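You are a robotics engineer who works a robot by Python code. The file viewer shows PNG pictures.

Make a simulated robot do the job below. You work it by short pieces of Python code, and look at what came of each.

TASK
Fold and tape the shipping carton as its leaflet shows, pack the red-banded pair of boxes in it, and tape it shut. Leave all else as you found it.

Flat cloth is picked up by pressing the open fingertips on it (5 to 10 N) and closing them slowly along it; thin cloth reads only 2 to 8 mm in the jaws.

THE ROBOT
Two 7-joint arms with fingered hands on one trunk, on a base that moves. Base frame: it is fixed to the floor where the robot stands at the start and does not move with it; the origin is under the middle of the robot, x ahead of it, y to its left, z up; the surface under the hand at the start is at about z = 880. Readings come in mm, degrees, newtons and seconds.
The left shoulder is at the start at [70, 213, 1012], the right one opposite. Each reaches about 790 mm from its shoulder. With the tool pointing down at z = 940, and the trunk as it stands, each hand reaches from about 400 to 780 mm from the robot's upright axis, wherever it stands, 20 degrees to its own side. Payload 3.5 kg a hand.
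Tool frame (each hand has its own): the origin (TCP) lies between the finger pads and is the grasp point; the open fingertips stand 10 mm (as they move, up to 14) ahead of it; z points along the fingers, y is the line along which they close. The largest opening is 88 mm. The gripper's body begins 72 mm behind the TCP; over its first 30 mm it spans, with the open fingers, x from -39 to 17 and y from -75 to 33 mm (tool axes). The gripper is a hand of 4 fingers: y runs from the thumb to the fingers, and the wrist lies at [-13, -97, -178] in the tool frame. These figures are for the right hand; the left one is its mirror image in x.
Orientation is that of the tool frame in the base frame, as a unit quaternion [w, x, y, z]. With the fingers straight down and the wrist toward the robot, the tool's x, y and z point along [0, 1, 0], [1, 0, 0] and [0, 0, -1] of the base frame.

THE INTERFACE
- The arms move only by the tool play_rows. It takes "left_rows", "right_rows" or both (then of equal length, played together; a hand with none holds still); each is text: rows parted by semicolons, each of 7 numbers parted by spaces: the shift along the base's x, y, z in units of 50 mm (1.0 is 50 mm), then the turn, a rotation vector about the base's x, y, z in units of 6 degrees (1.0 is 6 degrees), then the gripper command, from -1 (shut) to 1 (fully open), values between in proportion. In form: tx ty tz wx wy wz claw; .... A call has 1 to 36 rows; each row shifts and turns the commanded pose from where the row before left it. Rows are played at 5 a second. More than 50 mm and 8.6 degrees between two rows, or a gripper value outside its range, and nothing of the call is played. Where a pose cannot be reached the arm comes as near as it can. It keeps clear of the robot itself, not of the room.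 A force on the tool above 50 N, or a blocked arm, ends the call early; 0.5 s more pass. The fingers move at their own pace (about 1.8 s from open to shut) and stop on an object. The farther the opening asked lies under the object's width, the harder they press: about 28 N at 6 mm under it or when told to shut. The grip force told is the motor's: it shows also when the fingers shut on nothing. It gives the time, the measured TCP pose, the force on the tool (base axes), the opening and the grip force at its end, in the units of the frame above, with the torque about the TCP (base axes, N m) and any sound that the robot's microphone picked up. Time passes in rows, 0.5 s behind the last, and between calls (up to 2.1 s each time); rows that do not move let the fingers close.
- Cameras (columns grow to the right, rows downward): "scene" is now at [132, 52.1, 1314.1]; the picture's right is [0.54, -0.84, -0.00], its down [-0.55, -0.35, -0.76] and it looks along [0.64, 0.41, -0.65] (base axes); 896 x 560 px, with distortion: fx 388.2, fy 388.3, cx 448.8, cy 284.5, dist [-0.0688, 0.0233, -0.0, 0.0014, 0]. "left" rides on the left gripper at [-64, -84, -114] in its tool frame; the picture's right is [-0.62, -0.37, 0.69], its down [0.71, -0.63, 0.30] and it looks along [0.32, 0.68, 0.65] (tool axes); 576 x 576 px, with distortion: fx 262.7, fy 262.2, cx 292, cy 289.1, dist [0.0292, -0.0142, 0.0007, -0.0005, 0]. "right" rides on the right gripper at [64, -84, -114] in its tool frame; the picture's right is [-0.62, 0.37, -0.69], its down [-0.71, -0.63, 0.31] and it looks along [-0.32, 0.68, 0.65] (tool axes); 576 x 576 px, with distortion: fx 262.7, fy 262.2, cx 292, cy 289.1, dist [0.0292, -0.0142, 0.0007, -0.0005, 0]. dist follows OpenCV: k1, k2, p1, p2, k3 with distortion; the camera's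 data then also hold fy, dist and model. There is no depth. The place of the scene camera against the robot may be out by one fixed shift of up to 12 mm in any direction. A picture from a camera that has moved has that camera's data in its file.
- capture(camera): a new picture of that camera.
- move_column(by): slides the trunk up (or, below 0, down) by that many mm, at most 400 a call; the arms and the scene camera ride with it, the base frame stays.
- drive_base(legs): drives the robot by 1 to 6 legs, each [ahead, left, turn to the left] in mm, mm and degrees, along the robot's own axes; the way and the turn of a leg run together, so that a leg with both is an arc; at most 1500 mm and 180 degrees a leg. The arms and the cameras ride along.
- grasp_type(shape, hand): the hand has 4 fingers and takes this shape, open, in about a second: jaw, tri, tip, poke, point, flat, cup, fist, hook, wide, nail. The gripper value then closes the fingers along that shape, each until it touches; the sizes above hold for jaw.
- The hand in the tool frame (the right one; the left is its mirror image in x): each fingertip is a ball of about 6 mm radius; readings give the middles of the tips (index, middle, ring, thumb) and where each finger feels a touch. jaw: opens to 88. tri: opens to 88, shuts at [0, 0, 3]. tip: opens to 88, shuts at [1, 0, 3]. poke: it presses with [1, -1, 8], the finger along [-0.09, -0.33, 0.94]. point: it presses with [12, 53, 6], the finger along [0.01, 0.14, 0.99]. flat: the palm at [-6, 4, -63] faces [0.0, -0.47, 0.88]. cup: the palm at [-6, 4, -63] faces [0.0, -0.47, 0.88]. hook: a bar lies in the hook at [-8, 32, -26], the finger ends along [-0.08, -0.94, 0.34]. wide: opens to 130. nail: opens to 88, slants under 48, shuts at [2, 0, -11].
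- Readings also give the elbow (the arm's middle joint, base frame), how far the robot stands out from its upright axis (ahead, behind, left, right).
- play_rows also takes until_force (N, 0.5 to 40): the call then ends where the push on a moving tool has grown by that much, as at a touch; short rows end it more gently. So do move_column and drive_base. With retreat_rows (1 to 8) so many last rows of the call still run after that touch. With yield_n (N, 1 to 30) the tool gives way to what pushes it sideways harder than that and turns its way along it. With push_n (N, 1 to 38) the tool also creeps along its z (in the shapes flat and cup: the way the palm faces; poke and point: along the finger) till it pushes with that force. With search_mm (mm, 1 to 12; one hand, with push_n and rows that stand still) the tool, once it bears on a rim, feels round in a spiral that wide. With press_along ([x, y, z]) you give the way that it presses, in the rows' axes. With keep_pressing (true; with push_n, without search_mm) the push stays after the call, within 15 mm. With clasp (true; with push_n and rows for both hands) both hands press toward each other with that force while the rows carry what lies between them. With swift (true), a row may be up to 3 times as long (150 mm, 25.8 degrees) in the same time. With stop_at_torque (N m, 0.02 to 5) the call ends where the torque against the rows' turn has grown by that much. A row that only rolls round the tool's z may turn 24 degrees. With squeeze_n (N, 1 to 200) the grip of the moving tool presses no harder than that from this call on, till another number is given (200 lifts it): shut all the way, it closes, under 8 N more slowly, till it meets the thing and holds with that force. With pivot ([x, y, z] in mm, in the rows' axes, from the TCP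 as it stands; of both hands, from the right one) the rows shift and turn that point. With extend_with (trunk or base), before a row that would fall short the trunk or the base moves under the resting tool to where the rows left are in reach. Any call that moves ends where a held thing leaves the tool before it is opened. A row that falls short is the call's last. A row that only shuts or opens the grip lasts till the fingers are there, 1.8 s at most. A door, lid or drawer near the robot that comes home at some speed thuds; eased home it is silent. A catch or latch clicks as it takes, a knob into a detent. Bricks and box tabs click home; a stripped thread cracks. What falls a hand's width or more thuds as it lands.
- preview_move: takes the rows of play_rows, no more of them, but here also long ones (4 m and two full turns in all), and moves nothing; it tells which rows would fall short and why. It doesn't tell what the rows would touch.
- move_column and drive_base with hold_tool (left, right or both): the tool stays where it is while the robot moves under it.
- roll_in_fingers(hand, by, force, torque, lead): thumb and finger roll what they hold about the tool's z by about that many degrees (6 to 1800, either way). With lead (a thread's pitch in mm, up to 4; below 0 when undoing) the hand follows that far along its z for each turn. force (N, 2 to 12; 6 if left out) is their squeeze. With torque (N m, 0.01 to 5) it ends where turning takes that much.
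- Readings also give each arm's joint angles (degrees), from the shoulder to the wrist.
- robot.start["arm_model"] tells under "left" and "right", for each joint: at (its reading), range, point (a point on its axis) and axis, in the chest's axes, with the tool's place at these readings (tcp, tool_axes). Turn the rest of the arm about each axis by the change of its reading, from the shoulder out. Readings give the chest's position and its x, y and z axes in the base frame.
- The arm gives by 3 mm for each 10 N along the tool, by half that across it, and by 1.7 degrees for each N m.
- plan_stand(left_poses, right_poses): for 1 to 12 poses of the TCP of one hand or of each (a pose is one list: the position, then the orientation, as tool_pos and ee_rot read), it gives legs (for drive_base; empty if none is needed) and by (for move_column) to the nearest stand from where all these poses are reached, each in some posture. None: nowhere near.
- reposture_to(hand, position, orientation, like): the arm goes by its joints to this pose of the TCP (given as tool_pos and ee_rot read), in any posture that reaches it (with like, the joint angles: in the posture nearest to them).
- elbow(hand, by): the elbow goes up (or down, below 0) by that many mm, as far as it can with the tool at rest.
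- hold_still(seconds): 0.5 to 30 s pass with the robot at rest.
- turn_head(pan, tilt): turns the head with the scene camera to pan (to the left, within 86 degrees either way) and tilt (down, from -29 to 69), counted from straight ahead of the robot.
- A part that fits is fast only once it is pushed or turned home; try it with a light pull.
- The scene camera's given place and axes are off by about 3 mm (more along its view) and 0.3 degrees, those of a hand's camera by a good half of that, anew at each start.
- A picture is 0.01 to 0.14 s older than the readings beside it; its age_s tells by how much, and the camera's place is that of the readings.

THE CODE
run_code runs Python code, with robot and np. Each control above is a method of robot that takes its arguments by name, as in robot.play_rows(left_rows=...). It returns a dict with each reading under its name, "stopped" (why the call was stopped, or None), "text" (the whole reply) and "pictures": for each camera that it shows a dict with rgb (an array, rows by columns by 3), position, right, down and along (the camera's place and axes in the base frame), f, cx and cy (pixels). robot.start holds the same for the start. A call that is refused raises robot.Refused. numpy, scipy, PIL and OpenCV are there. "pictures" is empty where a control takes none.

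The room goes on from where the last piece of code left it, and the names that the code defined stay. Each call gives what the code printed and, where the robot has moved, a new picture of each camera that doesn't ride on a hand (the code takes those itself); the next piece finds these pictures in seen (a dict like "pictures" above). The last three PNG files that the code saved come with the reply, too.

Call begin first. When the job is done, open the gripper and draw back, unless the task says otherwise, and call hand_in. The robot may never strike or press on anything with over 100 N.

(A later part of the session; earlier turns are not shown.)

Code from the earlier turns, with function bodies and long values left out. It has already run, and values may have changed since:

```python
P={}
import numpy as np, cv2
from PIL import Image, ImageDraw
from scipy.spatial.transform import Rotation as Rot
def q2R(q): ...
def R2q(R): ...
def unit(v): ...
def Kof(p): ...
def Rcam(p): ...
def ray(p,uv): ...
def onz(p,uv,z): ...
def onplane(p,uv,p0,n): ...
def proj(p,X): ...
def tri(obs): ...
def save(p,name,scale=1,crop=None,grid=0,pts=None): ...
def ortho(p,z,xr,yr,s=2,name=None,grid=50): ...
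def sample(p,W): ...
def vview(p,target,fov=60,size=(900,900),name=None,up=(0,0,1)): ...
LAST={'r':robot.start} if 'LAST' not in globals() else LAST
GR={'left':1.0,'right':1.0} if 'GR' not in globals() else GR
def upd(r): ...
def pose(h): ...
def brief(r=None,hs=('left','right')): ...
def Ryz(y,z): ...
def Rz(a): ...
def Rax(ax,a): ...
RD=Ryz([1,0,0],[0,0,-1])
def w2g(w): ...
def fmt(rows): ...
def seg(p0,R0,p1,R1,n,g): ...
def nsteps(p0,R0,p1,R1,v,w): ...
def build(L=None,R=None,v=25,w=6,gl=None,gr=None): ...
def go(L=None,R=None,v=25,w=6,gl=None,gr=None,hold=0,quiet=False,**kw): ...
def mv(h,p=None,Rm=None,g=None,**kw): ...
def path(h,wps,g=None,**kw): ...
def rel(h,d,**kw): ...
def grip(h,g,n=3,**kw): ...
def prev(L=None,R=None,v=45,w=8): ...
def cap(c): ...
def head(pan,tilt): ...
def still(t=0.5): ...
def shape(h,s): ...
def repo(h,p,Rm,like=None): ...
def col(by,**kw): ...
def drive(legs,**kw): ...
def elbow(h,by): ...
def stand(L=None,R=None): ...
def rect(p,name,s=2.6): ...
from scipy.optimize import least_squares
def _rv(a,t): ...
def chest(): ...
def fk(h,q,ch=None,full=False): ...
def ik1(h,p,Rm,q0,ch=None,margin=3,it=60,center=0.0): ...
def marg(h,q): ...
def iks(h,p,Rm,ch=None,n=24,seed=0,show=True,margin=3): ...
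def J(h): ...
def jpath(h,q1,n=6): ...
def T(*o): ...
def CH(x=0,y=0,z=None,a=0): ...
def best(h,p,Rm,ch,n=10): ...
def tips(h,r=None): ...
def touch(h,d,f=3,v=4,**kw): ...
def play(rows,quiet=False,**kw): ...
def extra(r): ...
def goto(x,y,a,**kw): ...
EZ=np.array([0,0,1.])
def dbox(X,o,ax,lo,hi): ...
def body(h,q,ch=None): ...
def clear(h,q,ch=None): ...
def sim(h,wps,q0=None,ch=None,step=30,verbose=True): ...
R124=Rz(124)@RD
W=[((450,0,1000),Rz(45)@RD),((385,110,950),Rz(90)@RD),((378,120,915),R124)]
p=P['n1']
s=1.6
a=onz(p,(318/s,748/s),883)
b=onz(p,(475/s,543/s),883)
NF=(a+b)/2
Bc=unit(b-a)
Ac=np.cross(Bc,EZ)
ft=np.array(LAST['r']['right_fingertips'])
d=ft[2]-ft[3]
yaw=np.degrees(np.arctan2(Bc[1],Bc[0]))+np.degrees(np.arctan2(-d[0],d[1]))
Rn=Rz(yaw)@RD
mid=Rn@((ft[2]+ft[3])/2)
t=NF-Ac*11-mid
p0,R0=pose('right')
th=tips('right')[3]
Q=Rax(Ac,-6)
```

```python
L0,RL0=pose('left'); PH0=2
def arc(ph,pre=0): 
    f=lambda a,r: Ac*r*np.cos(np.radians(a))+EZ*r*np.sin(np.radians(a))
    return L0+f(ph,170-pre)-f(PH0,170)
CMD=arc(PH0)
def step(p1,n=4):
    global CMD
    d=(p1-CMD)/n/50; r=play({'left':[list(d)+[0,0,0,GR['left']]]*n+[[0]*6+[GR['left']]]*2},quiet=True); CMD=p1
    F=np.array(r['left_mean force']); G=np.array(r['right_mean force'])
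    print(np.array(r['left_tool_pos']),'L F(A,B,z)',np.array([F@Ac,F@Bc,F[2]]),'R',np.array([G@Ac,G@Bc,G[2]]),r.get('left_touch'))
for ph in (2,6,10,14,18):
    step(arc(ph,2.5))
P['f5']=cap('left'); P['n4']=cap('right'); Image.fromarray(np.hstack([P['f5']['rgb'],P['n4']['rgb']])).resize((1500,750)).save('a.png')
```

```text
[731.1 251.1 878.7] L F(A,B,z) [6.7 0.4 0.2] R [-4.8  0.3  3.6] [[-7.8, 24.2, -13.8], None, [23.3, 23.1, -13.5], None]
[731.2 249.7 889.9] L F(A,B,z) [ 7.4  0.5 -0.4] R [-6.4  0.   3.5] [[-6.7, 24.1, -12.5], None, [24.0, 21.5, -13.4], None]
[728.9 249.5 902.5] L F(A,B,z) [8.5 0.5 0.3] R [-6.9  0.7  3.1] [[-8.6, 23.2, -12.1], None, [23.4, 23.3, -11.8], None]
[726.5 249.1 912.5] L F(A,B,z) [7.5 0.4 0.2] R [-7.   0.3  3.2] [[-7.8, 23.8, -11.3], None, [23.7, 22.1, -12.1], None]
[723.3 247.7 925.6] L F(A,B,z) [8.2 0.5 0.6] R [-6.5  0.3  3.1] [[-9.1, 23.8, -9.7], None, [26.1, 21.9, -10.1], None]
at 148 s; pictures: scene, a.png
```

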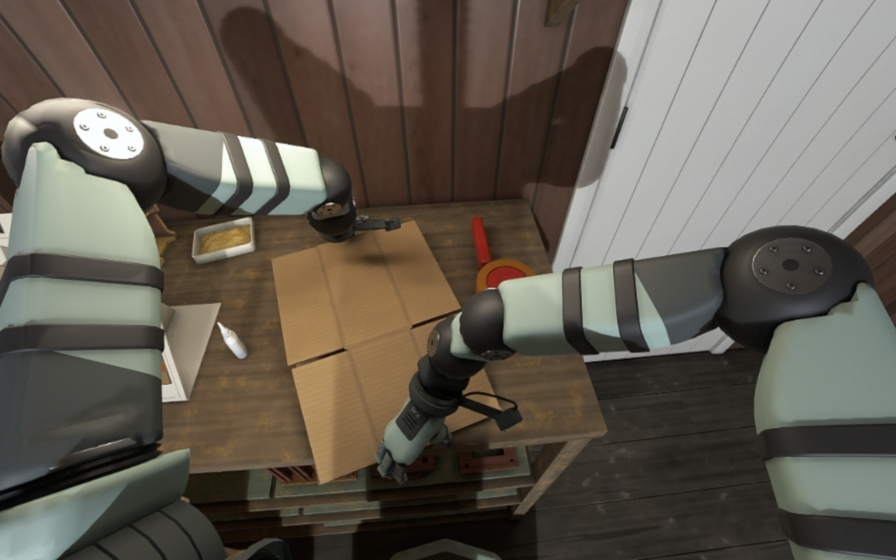

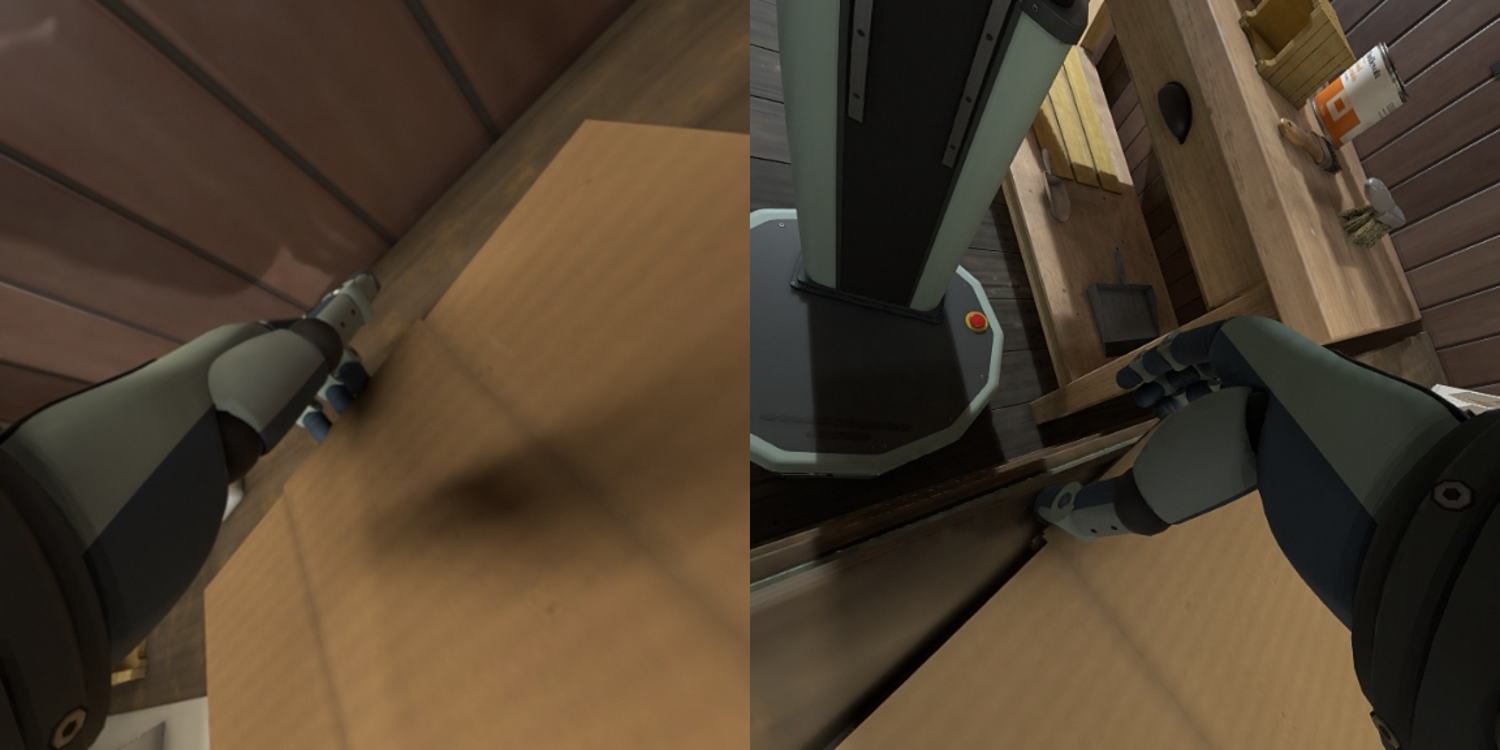

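```python
def rows_pivot(h,piv,d,ax,ang,n,g=None):
    # pivot: world offset from the TCP; returns plain rows
    rows=[]; o=np.array(piv,float); Q=Rax(ax,ang/n); g=GR[h] if g is None else g
    for i in range(n):
        o2=Q@o; rows.append(list((np.array(d)/n+o-o2)/50)+list(unit(ax)*ang/n/6)+[g]); o=o2
    return rows
def rep(r):
    F=np.array(r.get('left_mean force',r['left_contact_force'])); G=np.array(r.get('right_mean force',r['right_contact_force']))
    print(np.array(r['left_tool_pos']),'L F(A,B,z)',np.array([F@Ac,F@Bc,F[2]]),'R',np.array([G@Ac,G@Bc,G[2]]),r.get('left_touch'),r['stopped'] or '')
BALL=np.array([8,29,-12.])
def lstep(d,ang=0,n=5):
    r=play({'left':rows_pivot('left',pose('left')[1]@BALL,d,Bc,ang,n)+[[0]*6+[GR['left']]]*2},quiet=True); rep(r); return r
f=lambda a,r=170: Ac*r*np.cos(np.radians(a))+EZ*r*np.sin(np.radians(a))
sim('left',[(pose('left')[0],Rax(Bc,28)@RL0)])
lstep(f(20)-f(18),12); lstep(f(23)-f(20),12)
lstep(f(27)-f(23),0)
P['f6']=cap('left'); P['n5']=cap('right'); Image.fromarray(np.hstack([P['f6']['rgb'],P['n5']['rgb']])).resize((1500,750)).save('a.png')
```

```text
sim left: err 0 margin 38 q [113, 24, 26, 57, 46, -37, -15] elb [ 469.  299. 1255.] {'shelf': 64}
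[719.  245.4 937.5] L F(A,B,z) [7.9 0.5 1.1] R [-6.9  0.3  3.1] [[-10.4, 25.2, -8.4], None, [20.7, 23.0, -8.8], None] 
[716.9 246.4 952.4] L F(A,B,z) [ 7.9 -0.6  1.5] R [-7.2  0.4  3. ] [[-10.1, 23.8, -8.5], None, [22.0, 22.6, -7.6], None] 
[712.1 244.8 963.2] L F(A,B,z) [7.1 0.2 1.2] R [-6.5  0.4  2.9] [[-10.1, 25.2, -7.6], None, [25.3, 23.2, -7.9], None]
at 153 s; pictures: scene, a.png
```

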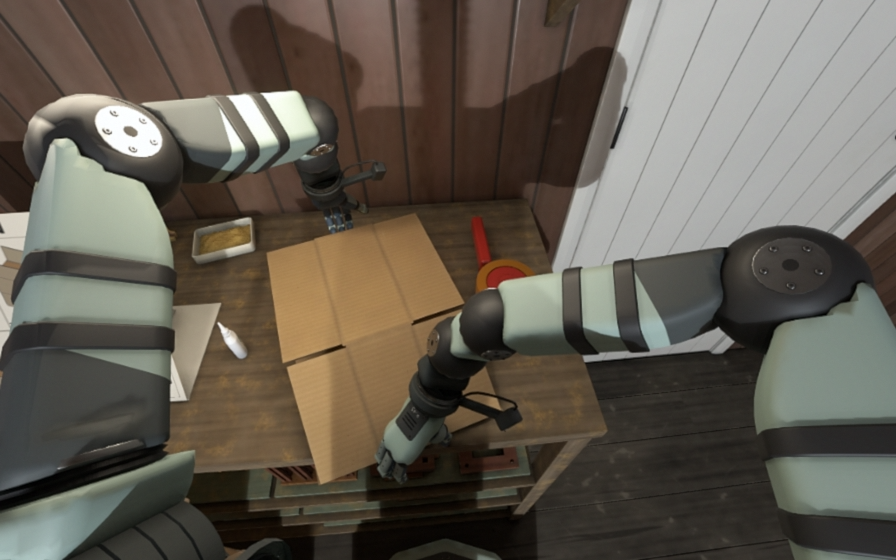

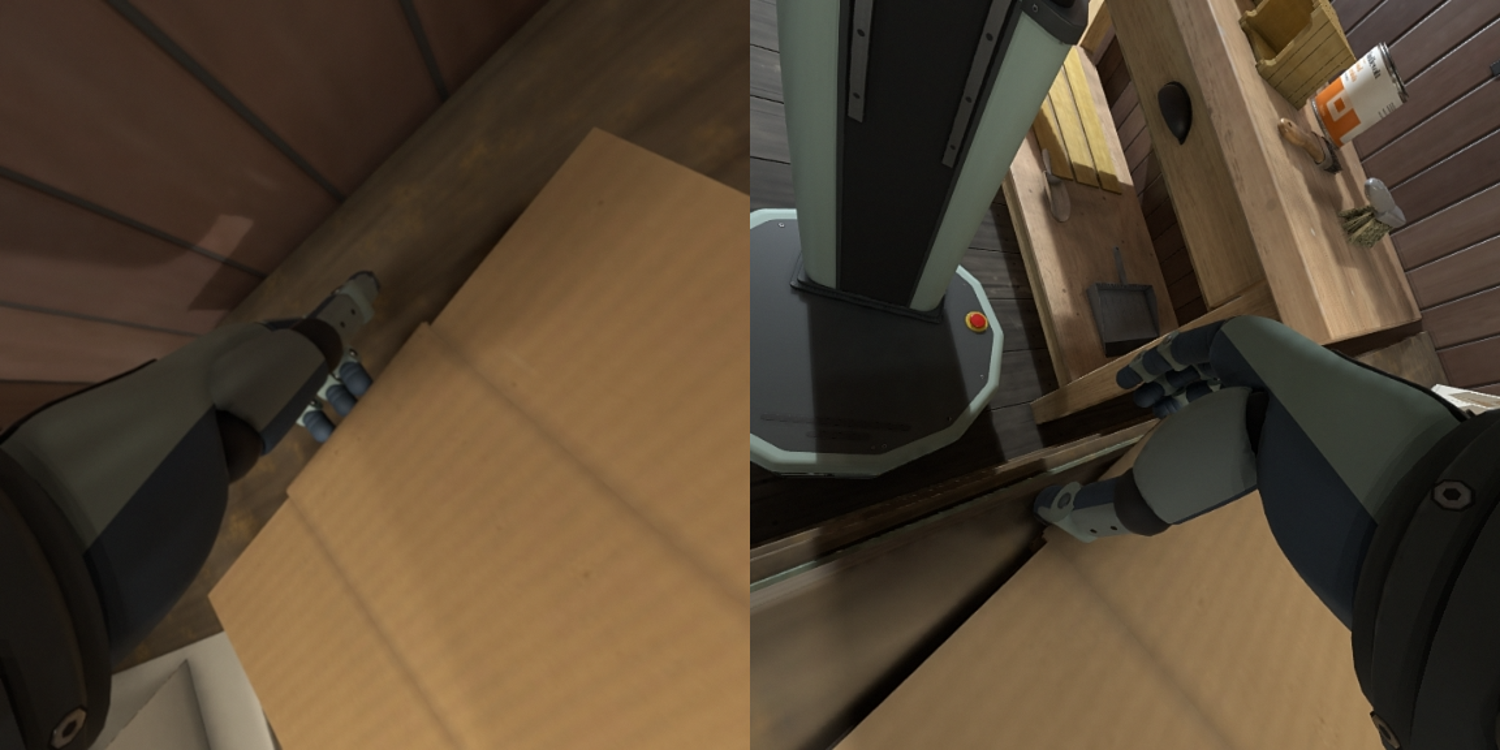

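```python
ph=27
for p2 in (33,39,45,51,56):
    r=lstep(f(p2)-f(ph),0,6); ph=p2
P['f7']=cap('left'); P['n6']=cap('right'); Image.fromarray(np.hstack([P['f7']['rgb'],P['n6']['rgb']])).resize((1500,750)).save('a.png')
print(clear('left',J('left')))
```

```text
[704.1 240.2 979. ] L F(A,B,z) [7.2 0.6 2.5] R [-7.   0.5  2.8] [[-10.2, 24.1, -7.4], None, [23.7, 23.3, -8.7], None] 
[694.1 235.8 993.7] L F(A,B,z) [ 7.2 -0.   3.2] R [-6.2  0.8  2.5] [[-9.9, 24.1, -8.2], None, [23.9, 22.6, -8.6], None] 
[ 683.3  231.2 1007.2] L F(A,B,z) [5.8 0.1 3.4] R [-6.5  0.5  2.5] [[-8.1, 24.5, -9.4], [9.1, 26.5, -7.2], [27.2, 23.4, -8.2], None] 
[ 672.   225.5 1018.1] L F(A,B,z) [6.5 0.9 4.9] R [-6.8  0.1  2.3] [[-9.1, 23.4, -8.0], [8.5, 27.2, -7.1], [25.9, 22.5, -7.6], None] 
[ 658.8  220.7 1029.6] L F(A,B,z) [5.3 0.7 4.2] R [-6.3  0.3  2.5] [None, [7.9, 27.3, -7.9], [27.0, 23.1, -6.7], None] 
{'shelf': 33.78895244114905, 'leaflet': 227.83404318264303, 'leafbase': 317.3349078892414, 'table': 200.99167957319696, 'wall': 200.88100265288531, 'bottle': 208.28024240022665, 'bench2': 332.0830534606075}
at 162 s; pictures: scene, a.png
```

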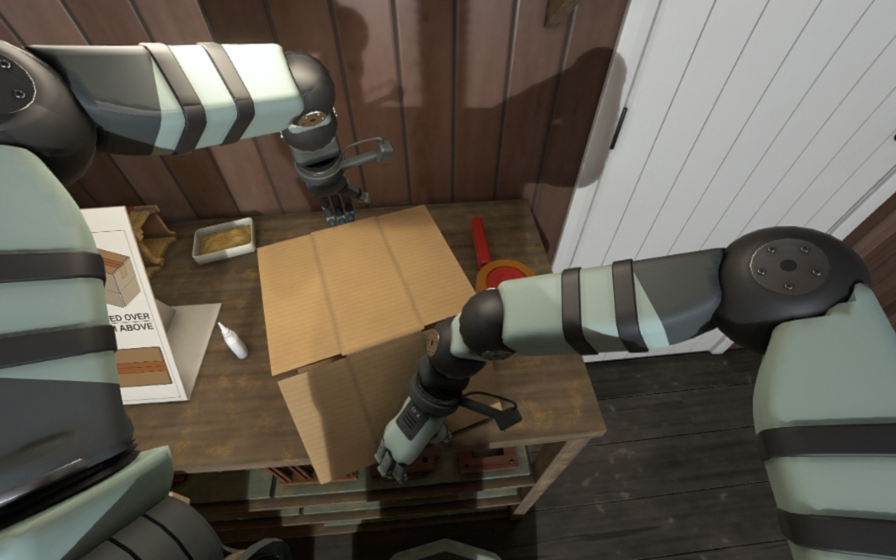

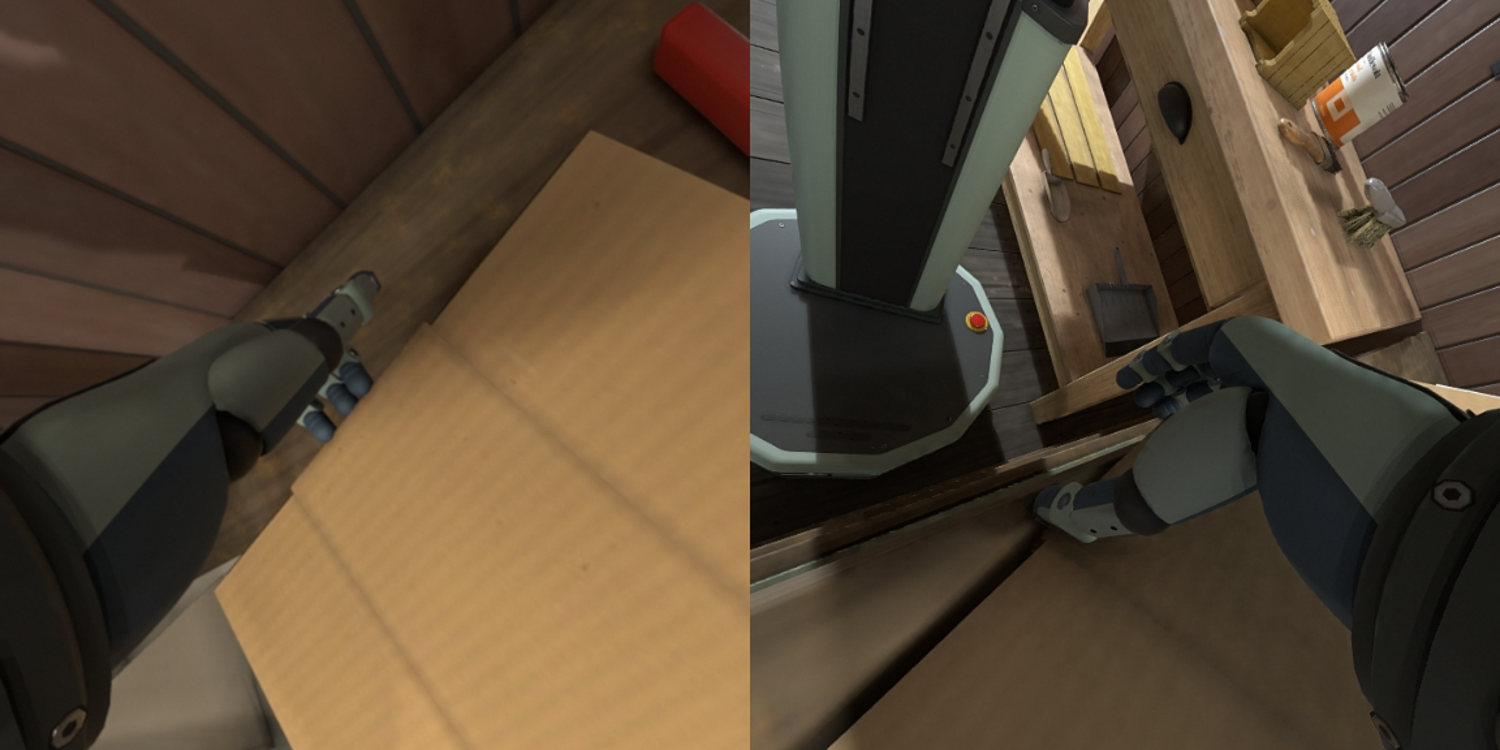

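```python
tp=tips('right'); piv=(tp[2]+tp[3])/2; ax=unit(tp[2]-tp[3]); p0,R0=pose('right')
Q=Rax(ax,-32); W=[(piv+Q@(p0-piv),Q@R0)]
sim('right',W); prev(R=W)
```

```text
sim right: err 0 margin 19 q [108, 0, 60, 125, 25, 13, -128] elb [ 358. -204. 1251.] {'table': 63}
every row is in reach
right fingertips at the last pose, as now bent (base frame): [[342.0, 127.0, 865.0], [350.0, 136.0, 872.0], [356.0, 145.0, 880.0], [383.0, 69.0, 886.0]]
at 162 s; pictures: scene
```

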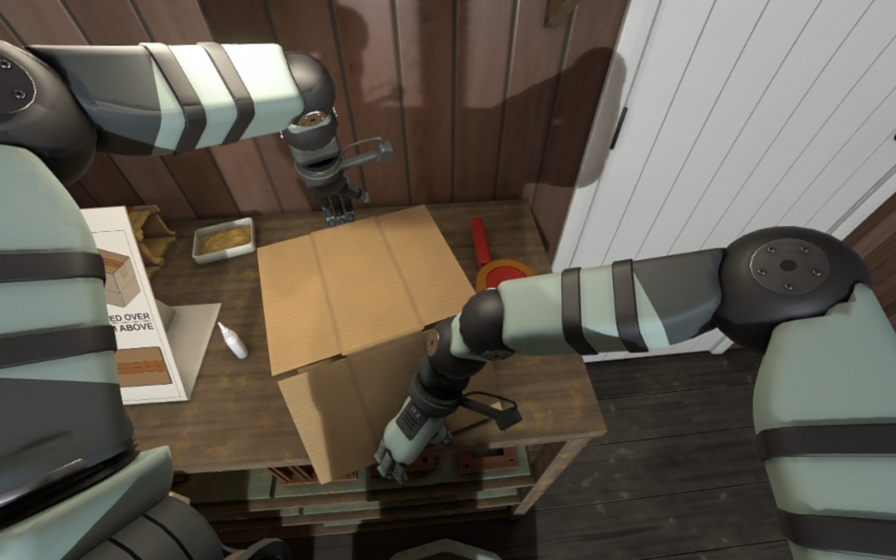

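```python
r=play({'right':rows_pivot('right',piv-p0,EZ*0.5,ax,-32,12)+[[0]*6+[GR['right']]]*2},quiet=True); rep(r); print(r.get('right_touch'))
for p2 in (63,70,77,84):
    r=lstep(f(p2,171)-f(ph,171),0,6); ph=p2
    if abs(r['left_mean force'][0])>14: break
P['f7']=cap('left'); P['n6']=cap('right'); Image.fromarray(np.hstack([P['f7']['rgb'],P['n6']['rgb']])).resize((1500,750)).save('a.png')
print(clear('left',J('left'))); brief()
```

```text
[ 658.9  221.1 1029.2] L F(A,B,z) [4.2 0.2 3.8] R [-3.4 -0.1  0.1] [None, [7.7, 26.7, -6.7], [26.2, 23.2, -8.1], None] 
[None, None, [-27.2, 38.7, -1.5], [-0.9, -40.2, 4.5]]
[ 642.8  213.5 1039.8] L F(A,B,z) [ 3.9 -0.2  3.8] R [-3.5 -0.5 -0.1] [None, [8.6, 27.2, -8.7], [26.2, 22.7, -8.1], None] 
[ 626.4  206.2 1046.7] L F(A,B,z) [3.5 1.2 5.2] R [-3.6 -0.4 -0. ] [None, [9.1, 27.7, -7.4], [24.0, 24.7, -8.2], None] 
[ 607.8  197.2 1053.8] L F(A,B,z) [2.2 1.2 4. ] R [-3.3 -0.2  0.1] [None, [8.4, 26.4, -6.5], [24.2, 24.2, -7.9], None] 
   > left_mean force: [1.78, 0.28, 3.14]
   > left_touch: [-, [5.4, 26.6, -5.4], [26.5, 24.7, -6.7], -]
   > right_mean force: [-1.54, -1.93, -1.69]
   > right_touch: [-, -, -, [-4.4, -43.7, 2.0]]
   > stopped in row 8 (right hand): the held thing left the tool; the commanded pose is now the measured one
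[ 587.2  191.2 1056.8] L F(A,B,z) [ 1.8 -0.4  3.1] R [-2.2 -1.2 -1.7] [None, [5.4, 26.6, -5.4], [26.5, 24.7, -6.7], None] stopped in row 8 (right hand): the held thing left the tool; the commanded pose is now the measured one
{'shelf': 29.28809662926355, 'leaflet': 253.95322976160173, 'leafbase': 350.84987293243773, 'table': 227.39909975187993, 'wall': 274.76196020632835, 'bottle': 218.62597044878618, 'bench2': 338.27176355262424}
 L pos [ 587.2  191.2 1056.8] y [0.87, 0.3, -0.39] z [-0.37, -0.15, -0.92] F [0.2, 1.4, 2.3] T [0.09, -0.05, -0.04] w 39.9 g 0.0 J [146, 32, 36, 104, 63, -26, 4]
 R pos [364.8  99.3 881.9] y [-0.56, 0.79, -0.27] z [0.53, 0.09, -0.84] F [-2.8, -0.8, -1.2] T [0.07, 0.02, -0.07] w 67.5 g 0.1 J [110, 0, 59, 125, 23, 13, -128]
  STOPPED: stopped in row 8 (right hand): the held thing left the tool; the commanded pose is now the measured one
at 173 s; pictures: scene, a.png
```

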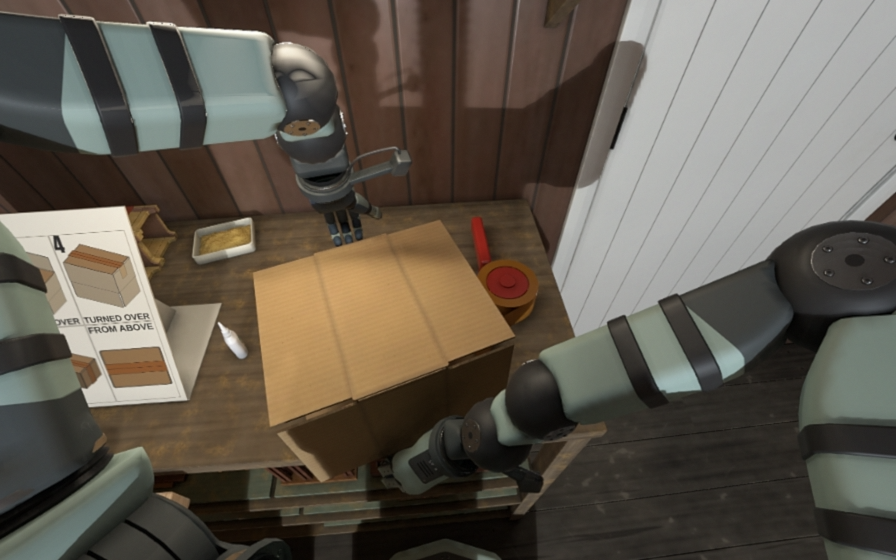

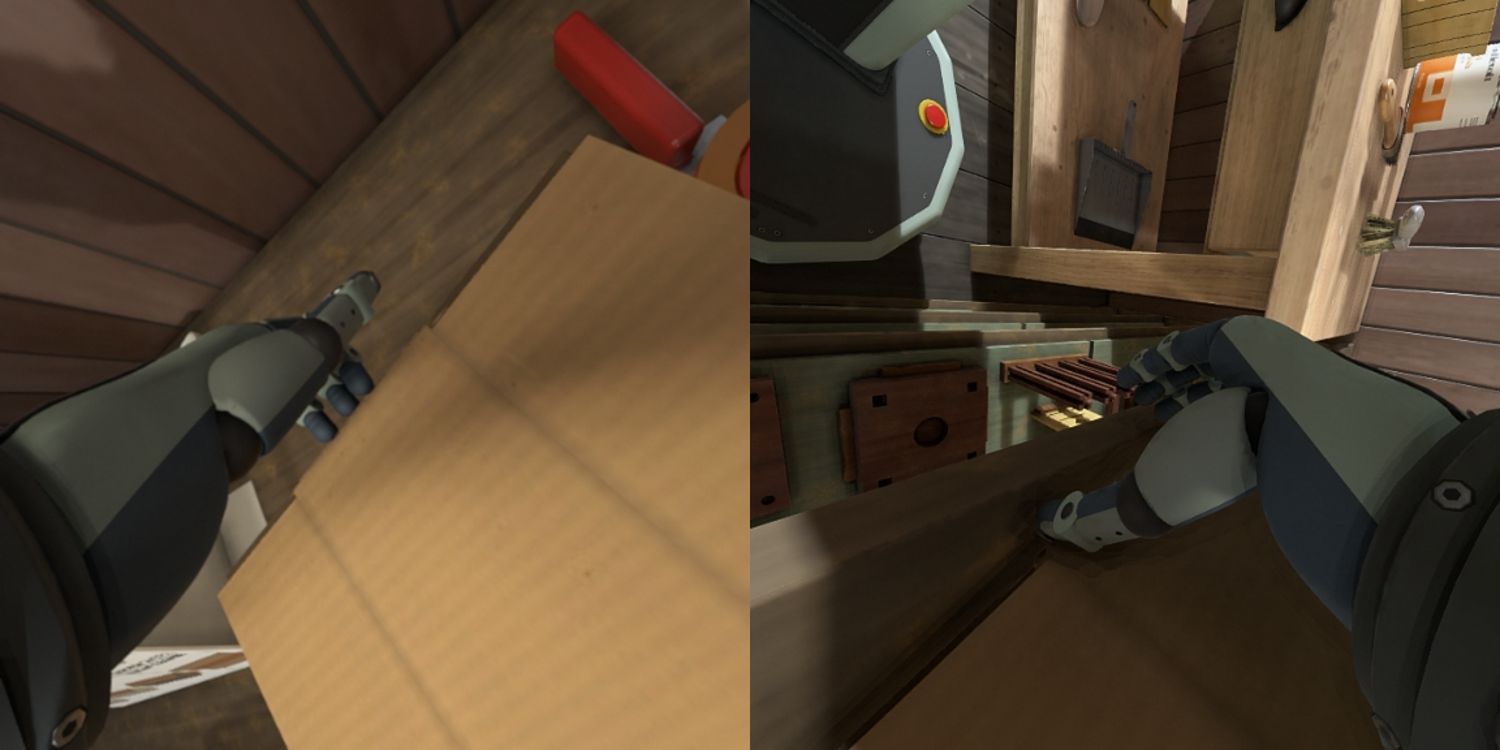

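```python
P['s']=cap('scene'); save(P['s'],'a.png',3,(230,190,570,500),grid=20)
print(tips('left'),tips('right'))
r=lstep(Ac*15+EZ*3,0,6)
r=lstep(Ac*15+EZ*3,0,6)
r=lstep(Ac*20+EZ*5,0,6)
P['s2']=cap('scene'); save(P['s2'],'b.png',3,(230,190,570,500),grid=20)
```

```text
[[ 619.1  195.6 1058.6]
 [ 614.3  209.  1052.2]
 [ 606.5  223.1 1057.8]
 [ 649.5  170.7 1074. ]] [[342.2 127.4 866.1]
 [349.9 135.8 873.2]
 [357.8 144.2 882.8]
 [387.6  67.4 889.6]]
[ 602.4  198.2 1059.5] L F(A,B,z) [ 0.8  0.3 -0.2] R [-0.4  0.1 -0.6] [None, [8.1, 28.1, -6.8], None, None] 
[ 615.4  202.2 1062.5] L F(A,B,z) [ 0.7 -0.2 -0.1] R [-0.6 -0.2 -0.9] [None, [5.5, 28.4, -3.2], None, None] 
[ 635.3  210.5 1067.1] L F(A,B,z) [-0.2  0.2  0. ] R [0.1 0.5 0.2] None
at 178 s; pictures: scene, a.png, b.png
```

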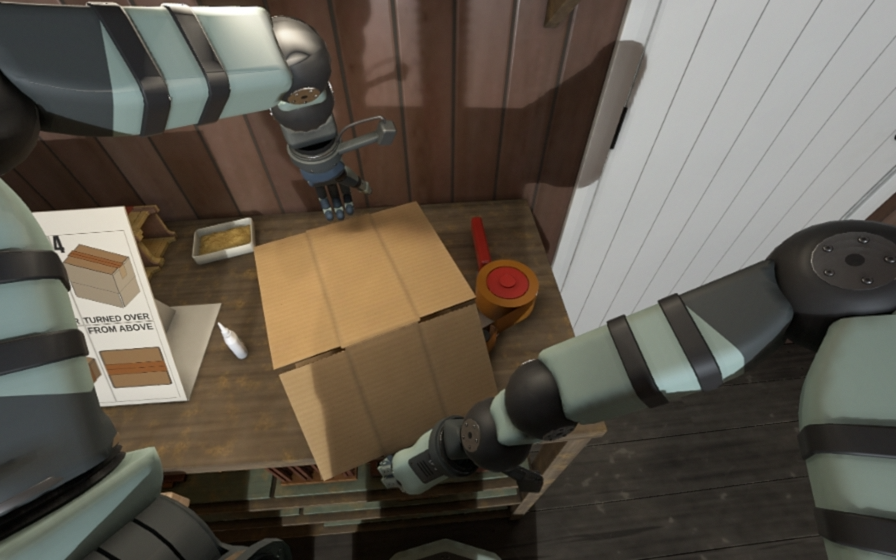

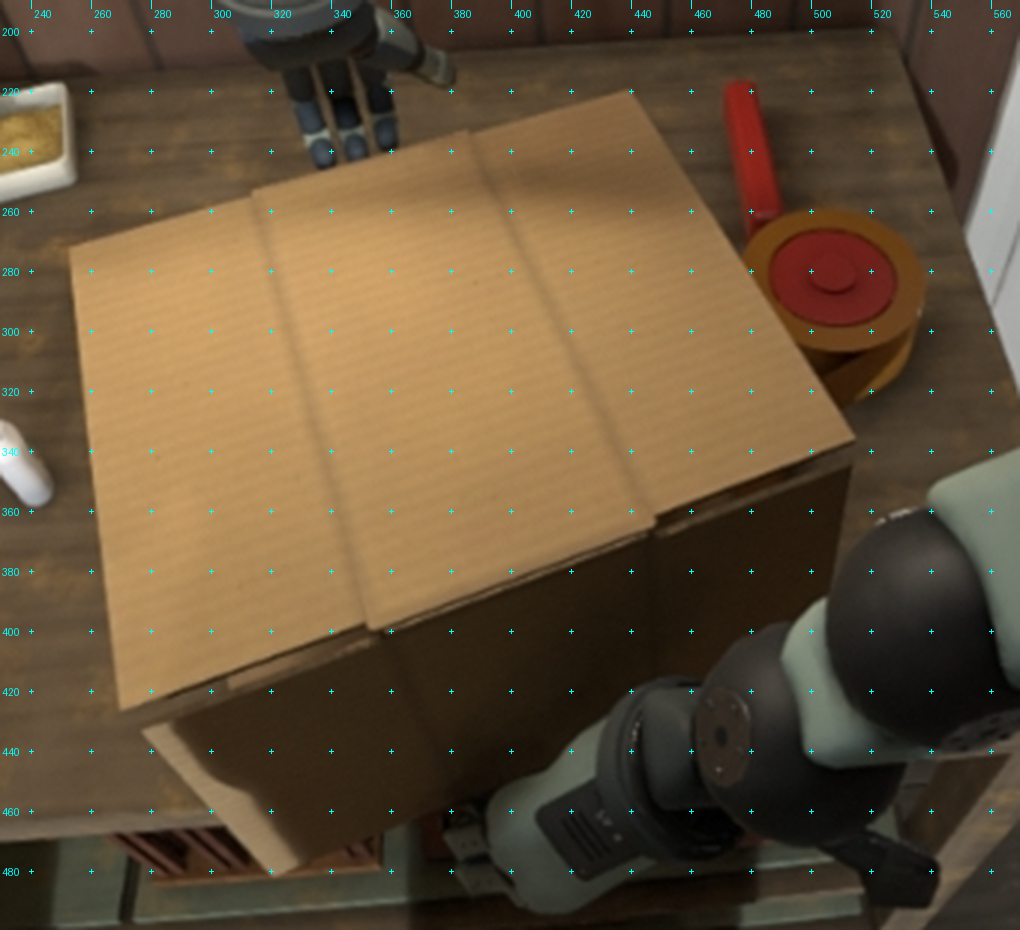

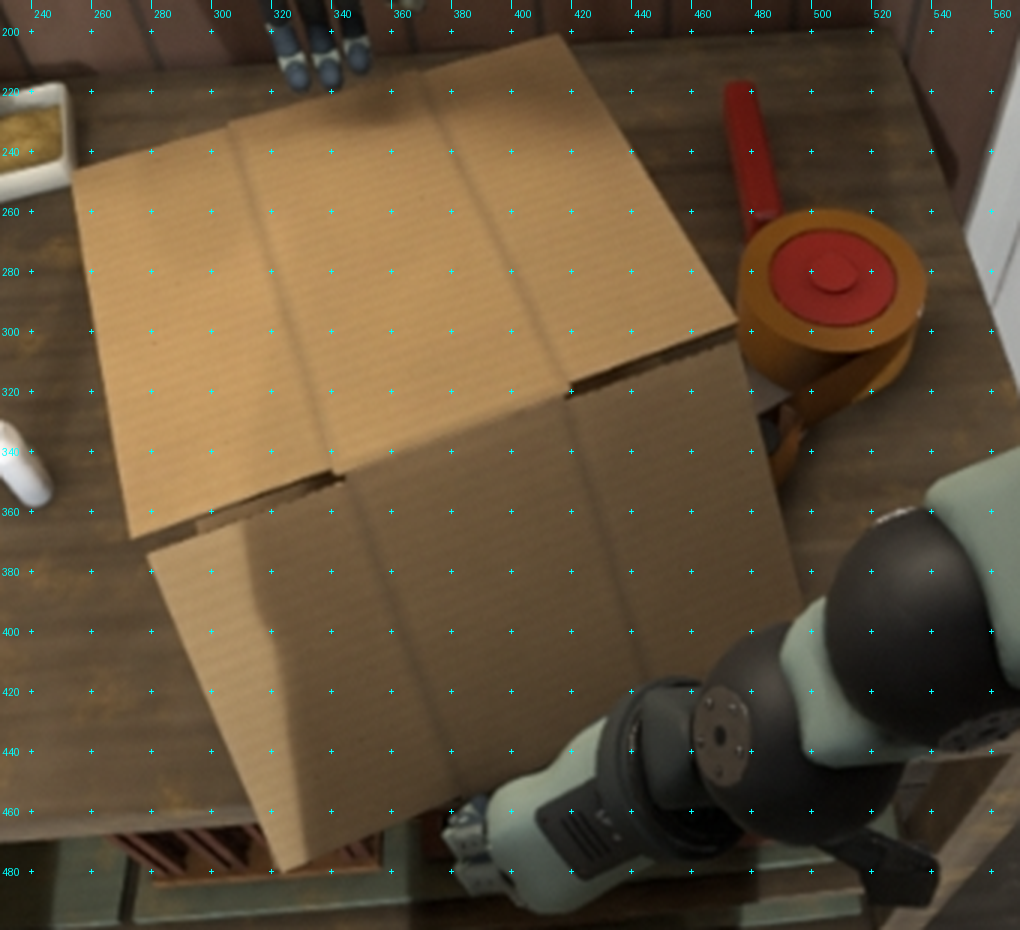

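```python
obs=[(P['s'],(619.1,195.6,1058.6),(358.3,235)),(P['s'],(614.3,209,1052.2),(348,238.3)),(P['s'],(606.5,223.1,1057.8),(337,240.3)),
     (P['s2'],tips('left')[0],(349,209.5)),(P['s2'],tips('left')[1],(339.5,214.5)),(P['s2'],tips('left')[2],(328.5,215)),
     (P['s'],(634,-36.1,938.9),(507,280.3)),(P['mid'],(634,-36.1,938.9),(477.5,182.5)),(P['mid'],(524.9,13.3,933.5),(444.5,231.5)),(P['d1'],(524.9,13.3,933.5),(444.3,133.3)),(P['d2'],(524.9,13.3,933.5),(809,334)),(P['d3'],(524.9,13.3,933.5),(85,342.5))]
def res(s): return np.concatenate([proj(dict(p,position=np.array(p['position'])+s),X)-uv for p,X,uv in obs])
print(res(np.zeros(3)).reshape(-1,2).T)
o=least_squares(res,np.zeros(3)); print(o.x,o.fun.reshape(-1,2).T)
```

```text
[[ -1.    0.7   0.6  -0.6   0.8   0.5  -3.7  -4.8  -4.9  -4.1 -12.3   5.7]
 [  6.7   8.8   7.8   6.1   5.8   6.5   5.1   5.6   8.    7.7  -0.7  10. ]]
[  4.1   5.5 -17.8] [[ 0.2  1.6  1.2  0.3  1.5  0.9  0.9 -0.5 -1.  -0.6  0.  -1.3]
 [-0.2  2.   1.  -1.2 -1.4 -0.8  0.3 -2.5  0.4  1.5  1.1  4. ]]
at 178 s; pictures: none, as the robot has not moved
```

```python
hd={id(P['s']):-14.9,id(P['s2']):-14.9}
obs2=obs+[(P['mid'],(499.4,30.6,885.9),(432.5,271)),(P['d1'],(499.4,30.6,885.9),(434,168.5)),(P['d2'],(499.4,30.6,885.9),(755,337)),(P['d3'],(499.4,30.6,885.9),(124,369)),
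   (P['d1'],(791.8,423.8,892.5),(229.5,43)),(P['d2'],(791.8,423.8,892.5),(757,81)),(P['mid'],(791.8,423.8,892.5),(231.5,155)),(P['mid'],(884,159,893),(374.5,130))]
def fixcam(p,c,heading):
    R=Rcam(p); R2=R@Rot.from_rotvec(np.radians(c[6:9])).as_matrix()
    return dict(p,position=np.array(p['position'])+Rz(heading)@c[:3]+R@c[3:6],right=R2[:,0],down=R2[:,1],along=R2[:,2],raw=p,heading=heading)
def res(c): return np.r_[np.concatenate([proj(fixcam(p,c,hd.get(id(p),0)),X)-uv for p,X,uv in obs2]),c[:3]/10,c[3:6]/3,c[6:]/0.3]
o=least_squares(res,np.zeros(9),loss='soft_l1'); CAL=o.x; print(np.round(CAL,2).tolist()); print(o.fun[:-9].reshape(-1,2).T)
def cap(c):
    p=robot.capture(camera=c)['pictures'][c]
    return fixcam(p,CAL,LAST['r']['robot x, y, heading'][2]) if c=='scene' else p
for k in ('s','s2'): P[k+'c']=fixcam(P[k],CAL,-14.9)
p=P['s2c']
for nm,uv in dict(bl=(324,480)).items(): print(nm,onz(p,uv,883))
for z in (1020,1030,1040,1050):
    a,b,c,d=[onz(p,uv,z) for uv in [(306,230.5),(369.5,213.5),(418,320.5),(342,348)]]
    e,g,h_,i_=[onz(p,uv,z) for uv in [(254,246),(416,201),(476,296.5),(273.5,368.5)]]
    print(z,a,b,c,d,np.linalg.norm(a-b),np.linalg.norm(b-c),np.linalg.norm(e-g),np.linalg.norm(g-h_))
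```

```text
[3.16, 4.78, -10.07, 1.53, 8.19, 4.42, 0.4, -0.21, -0.29]
[[-0.   1.4  1.1  0.4  1.6  1.1  0.4 -0.2 -1.   0.1 -0.4  0.4 -1.5 -0.6 -0.  -0.5 -0.5 -0.8 -0.4  0.3]
 [ 0.1  2.3  1.1 -0.7 -1.  -0.5  1.5 -1.8  0.3  1.1  0.1  0.  -0.9  0.5  0.7  0.9 -0.1 -1.6 -0.9 -1.8]]
bl [330.2 229.6 883. ]
1020 [ 672.7  297.  1020. ] [ 715.4  198.6 1020. ] [ 496.4  103.6 1020. ] [ 453.4  196.9 1020. ] 107.33203040745067 238.7139447751091 274.6005357393798 232.93917611551566
1030 [ 661.5  291.4 1030. ] [ 703.2  195.3 1030. ] [ 489.4  102.6 1030. ] [ 447.5  193.7 1030. ] 104.77882631347113 233.03544024318052 268.0683644071389 227.3980412292322
1040 [ 650.3  285.8 1040. ] [ 691.  192. 1040.] [ 482.4  101.6 1040. ] [ 441.5  190.5 1040. ] 102.2256222194916 227.3569357112518 261.53619307489794 221.85690634294886
1050 [ 639.1  280.2 1050. ] [ 678.8  188.8 1050. ] [ 475.4  100.6 1050. ] [ 435.5  187.2 1050. ] 99.67241812551207 221.67843117932318 255.00402174265705 216.31577145666543
at 178 s; pictures: none, as the robot has not moved
```

```python
Hh=np.array([599,204,883.]); RLt=pose('left')[1]
def ballpos(ph,r=152,o=9):
    c,s=np.cos(np.radians(ph)),np.sin(np.radians(ph)); return Hh+r*(c*Ac+s*EZ)+o*(s*Ac-c*EZ)
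def ltcp(ph,r=152,o=9): return ballpos(ph,r,o)-RLt@np.array([8.5,29.5,-11])
WL=[(pose('left')[0]+Ac*70,RLt),(ltcp(53,152,35),RLt)]+[(ltcp(a),RLt) for a in range(53,125,10)]
sim('left',WL); prev(L=WL)
tp=tips('right'); piv=(tp[2]+tp[3])/2; ax=unit(tp[2]-tp[3]); p0,R0=pose('right')
Q=Rax(ax,-18); W=[(piv+Q@(p0-piv),Q@R0)]
sim('right',W); prev(R=W)
```

```text
sim left: err 0 margin 18 q [148, 32, 41, 126, 59, -18, 25] elb [ 376.  354. 1379.] {'shelf': 15}
every row is in reach
left fingertips at the last pose, as now bent (base frame): [[534.0, 160.0, 1019.0], [529.0, 175.0, 1012.0], [521.0, 189.0, 1018.0], [564.0, 135.0, 1033.0]]
 sim right: err 0 margin 12 q [102, 4, 53, 132, 12, 37, -149] elb [ 361. -225. 1216.] {'table': 61}
every row is in reach
right fingertips at the last pose, as now bent (base frame): [[348.0, 129.0, 861.0], [353.0, 137.0, 871.0], [357.0, 144.0, 883.0], [388.0, 68.0, 890.0]]
at 178 s; pictures: scene
```

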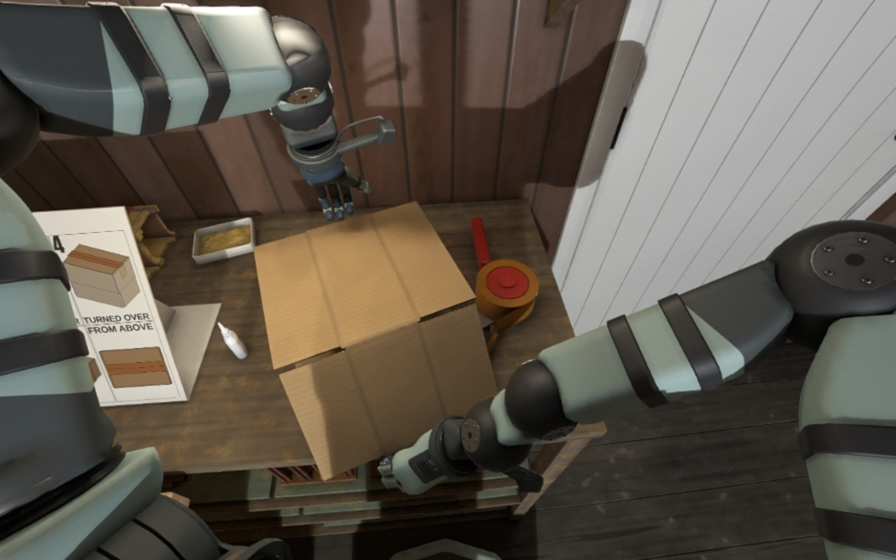

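```python
elbow('left',-45)
r=play({'right':rows_pivot('right',piv-p0,EZ*1.5,ax,-18,8)},quiet=True); print(tips('right'))
path('left',WL[:2],v=15,quiet=True); print(clear('left',J('left'))['shelf'])
for a in (53,63,73,83,93,103):
    r=mv('left',ltcp(a),RLt,v=6,hold=2,quiet=True); print(a,end=' '); rep(r); print('     ',r.get('right_touch'))
    if np.linalg.norm(r['left_mean force'])>10: break
P['f7']=cap('left'); P['n6']=cap('right'); Image.fromarray(np.hstack([P['f7']['rgb'],P['n6']['rgb']])).resize((1500,750)).save('a.png')
print(clear('left',J('left'))['shelf']); brief()
```

```text
elbow [416.1, 364.1, 1326.4]
 L pos [ 635.4  210.6 1067.1] y [0.87, 0.3, -0.4] z [-0.37, -0.15, -0.92] F [-0.1, 0.6, -0.7] T [0.0, 0.01, 0.02] w 39.9 g 0.1 J [133, 37, 54, 86, 80, -20, -14]
[[348.1 128.8 862.5]
 [353.3 136.3 872.4]
 [357.8 143.6 884.8]
 [388.3  67.5 891.9]]
59.36746681773698
53 [ 661.3  224.1 1003.3] L F(A,B,z) [ 0.4 -0.1 -0. ] R [-0.2  0.  -0.3] None 
      None
63 [ 643.7  212.7 1014.8] L F(A,B,z) [ 0.2 -0.2 -0.2] R [-0.4  0.3 -0.4] [[-7.2, 22.7, -13.9], None, None, None] 
      [None, None, [-26.8, 37.3, 3.1], None]
73 [ 621.6  205.5 1026.9] L F(A,B,z) [ 1.1 -0.2 -0.4] R [-1.  -0.2 -0.4] [[-6.2, 23.1, -14.4], None, None, None] 
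      [None, None, [-25.7, 38.0, 3.2], None]
83 [ 598.   198.2 1036.7] L F(A,B,z) [0.9 0.  0.2] R [-1.3  0.3 -0.2] [[-10.3, 23.5, -9.2], None, None, None] 
      [None, None, [-26.5, 39.3, 2.2], None]
93 [ 574.9  185.  1035.1] L F(A,B,z) [1.4 0.1 0.3] R [-1.  -0.3 -0.5] [[-10.6, 24.6, -7.5], None, None, None] 
      [None, None, None, [-4.5, -43.1, 9.3]]
103 [ 548.3  175.6 1034.7] L F(A,B,z) [0.7 0.5 0.3] R [-1.4  0.3 -0.9] [[-10.1, 24.2, -8.4], None, None, None] 
      [None, None, None, [-4.1, -44.2, 9.1]]
53.4549406708105
 L pos [ 548.3  175.6 1034.7] y [0.87, 0.3, -0.4] z [-0.37, -0.15, -0.92] F [0.6, 0.7, 0.1] T [0.0, 0.0, 0.0] w 39.7 g 0.1 J [142, 38, 47, 115, 70, -19, 12]
 R pos [364.8  99.8 880.5] y [-0.49, 0.81, -0.32] z [0.74, 0.19, -0.64] F [-0.8, 0.0, -1.7] T [0.06, -0.03, -0.05] w 66.7 g 0.1 J [103, 4, 53, 133, 12, 38, -148]
at 195 s; pictures: scene, a.png
```

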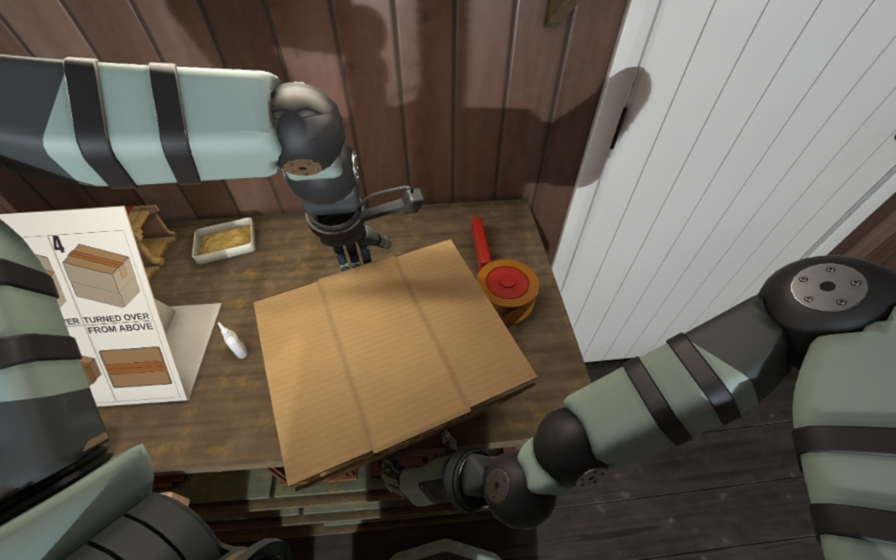

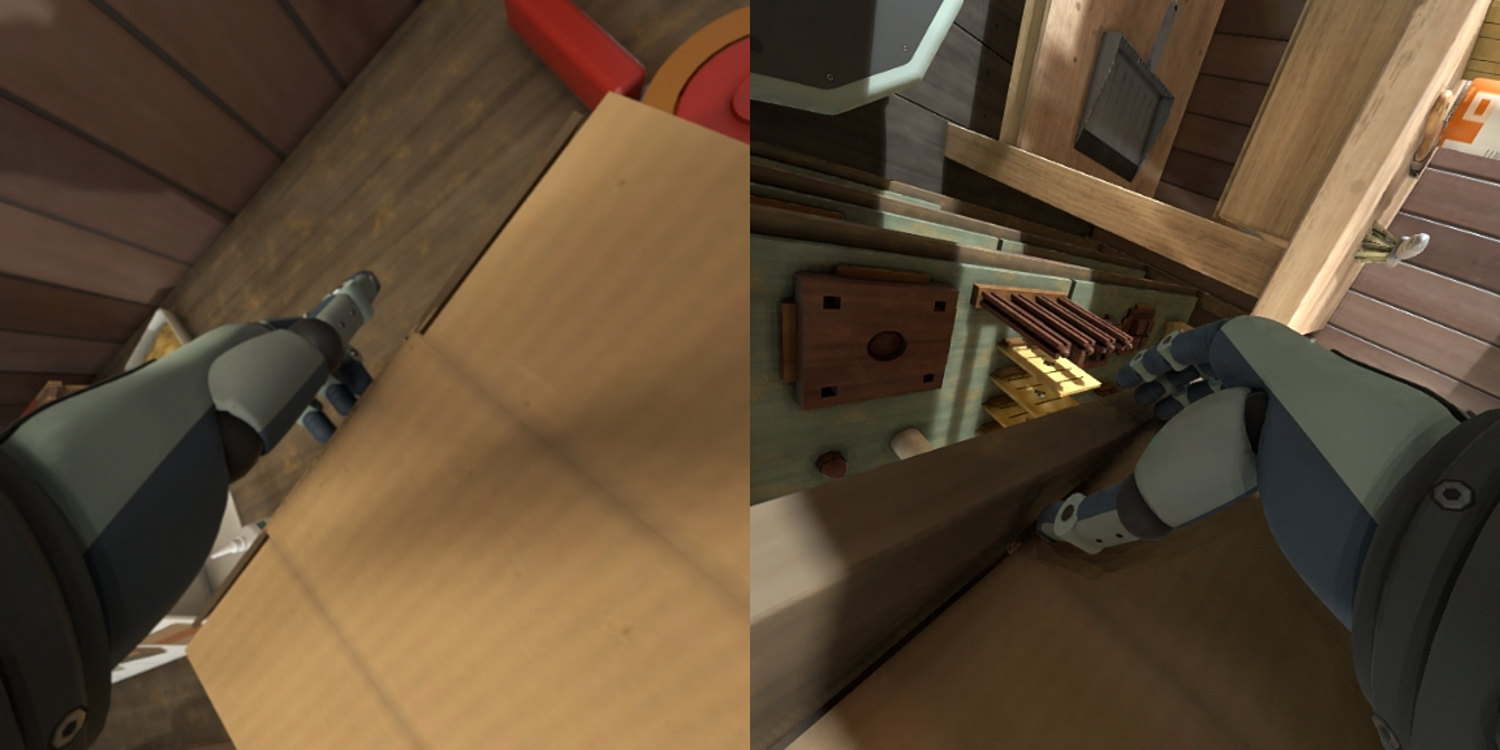

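```python
for a in (111,118,124):
    r=mv('left',ltcp(a),RLt,v=6,hold=2,quiet=True); print(a,end=' '); rep(r); print('     ',r.get('right_touch'))
    if np.linalg.norm(r['left_mean force'])>6: break
P['s']=cap('scene'); save(P['s'],'a.png',3,(230,220,590,550),grid=20)
path('left',[(ltcp(110,155,15),RLt),(ltcp(95,160,20),RLt),(ltcp(80,165,25),RLt),(ltcp(70,175,25),RLt)],v=6,hold=2)
P['s2']=cap('scene'); save(P['s2'],'b.png',3,(230,190,590,520),grid=20)
```

```text
111 [ 528.2  168.1 1028.9] L F(A,B,z) [1.4 0.2 0.2] R [-1.3 -0.5 -0.4] [None, [4.7, 27.8, -3.4], None, None] 
      [None, None, None, [-3.7, -43.0, 8.8]]
118 [ 514.9  160.3 1024.8] L F(A,B,z) [2.1 0.4 0.3] R [-2.3 -0.7 -1.6] [None, [4.5, 27.6, -2.8], None, None] 
      [None, None, None, [-5.0, -44.3, 8.6]]
124 [ 505.7  158.2 1020.9] L F(A,B,z) [17.6  1.7  6.7] R [-0.8 -0.2 -0.2] [[-10.4, 26.9, -8.2], [6.6, 31.9, -2.8], None, None] 
      None
   > left_mean force: [-0.18, 0.02, 0.0]
   > right_mean force: [0.06, -0.12, -0.11]
   > the right wrist leant on something, up to 19 N
 L pos [ 643.   214.9 1036.4] y [0.86, 0.3, -0.41] z [-0.39, -0.15, -0.91] F [-0.5, 0.6, 0.2] T [0.0, -0.01, 0.01] w 40.1 g 0.0 J [135, 33, 39, 87, 67, -25, -10]
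at 206 s; pictures: scene, a.png, b.png
```

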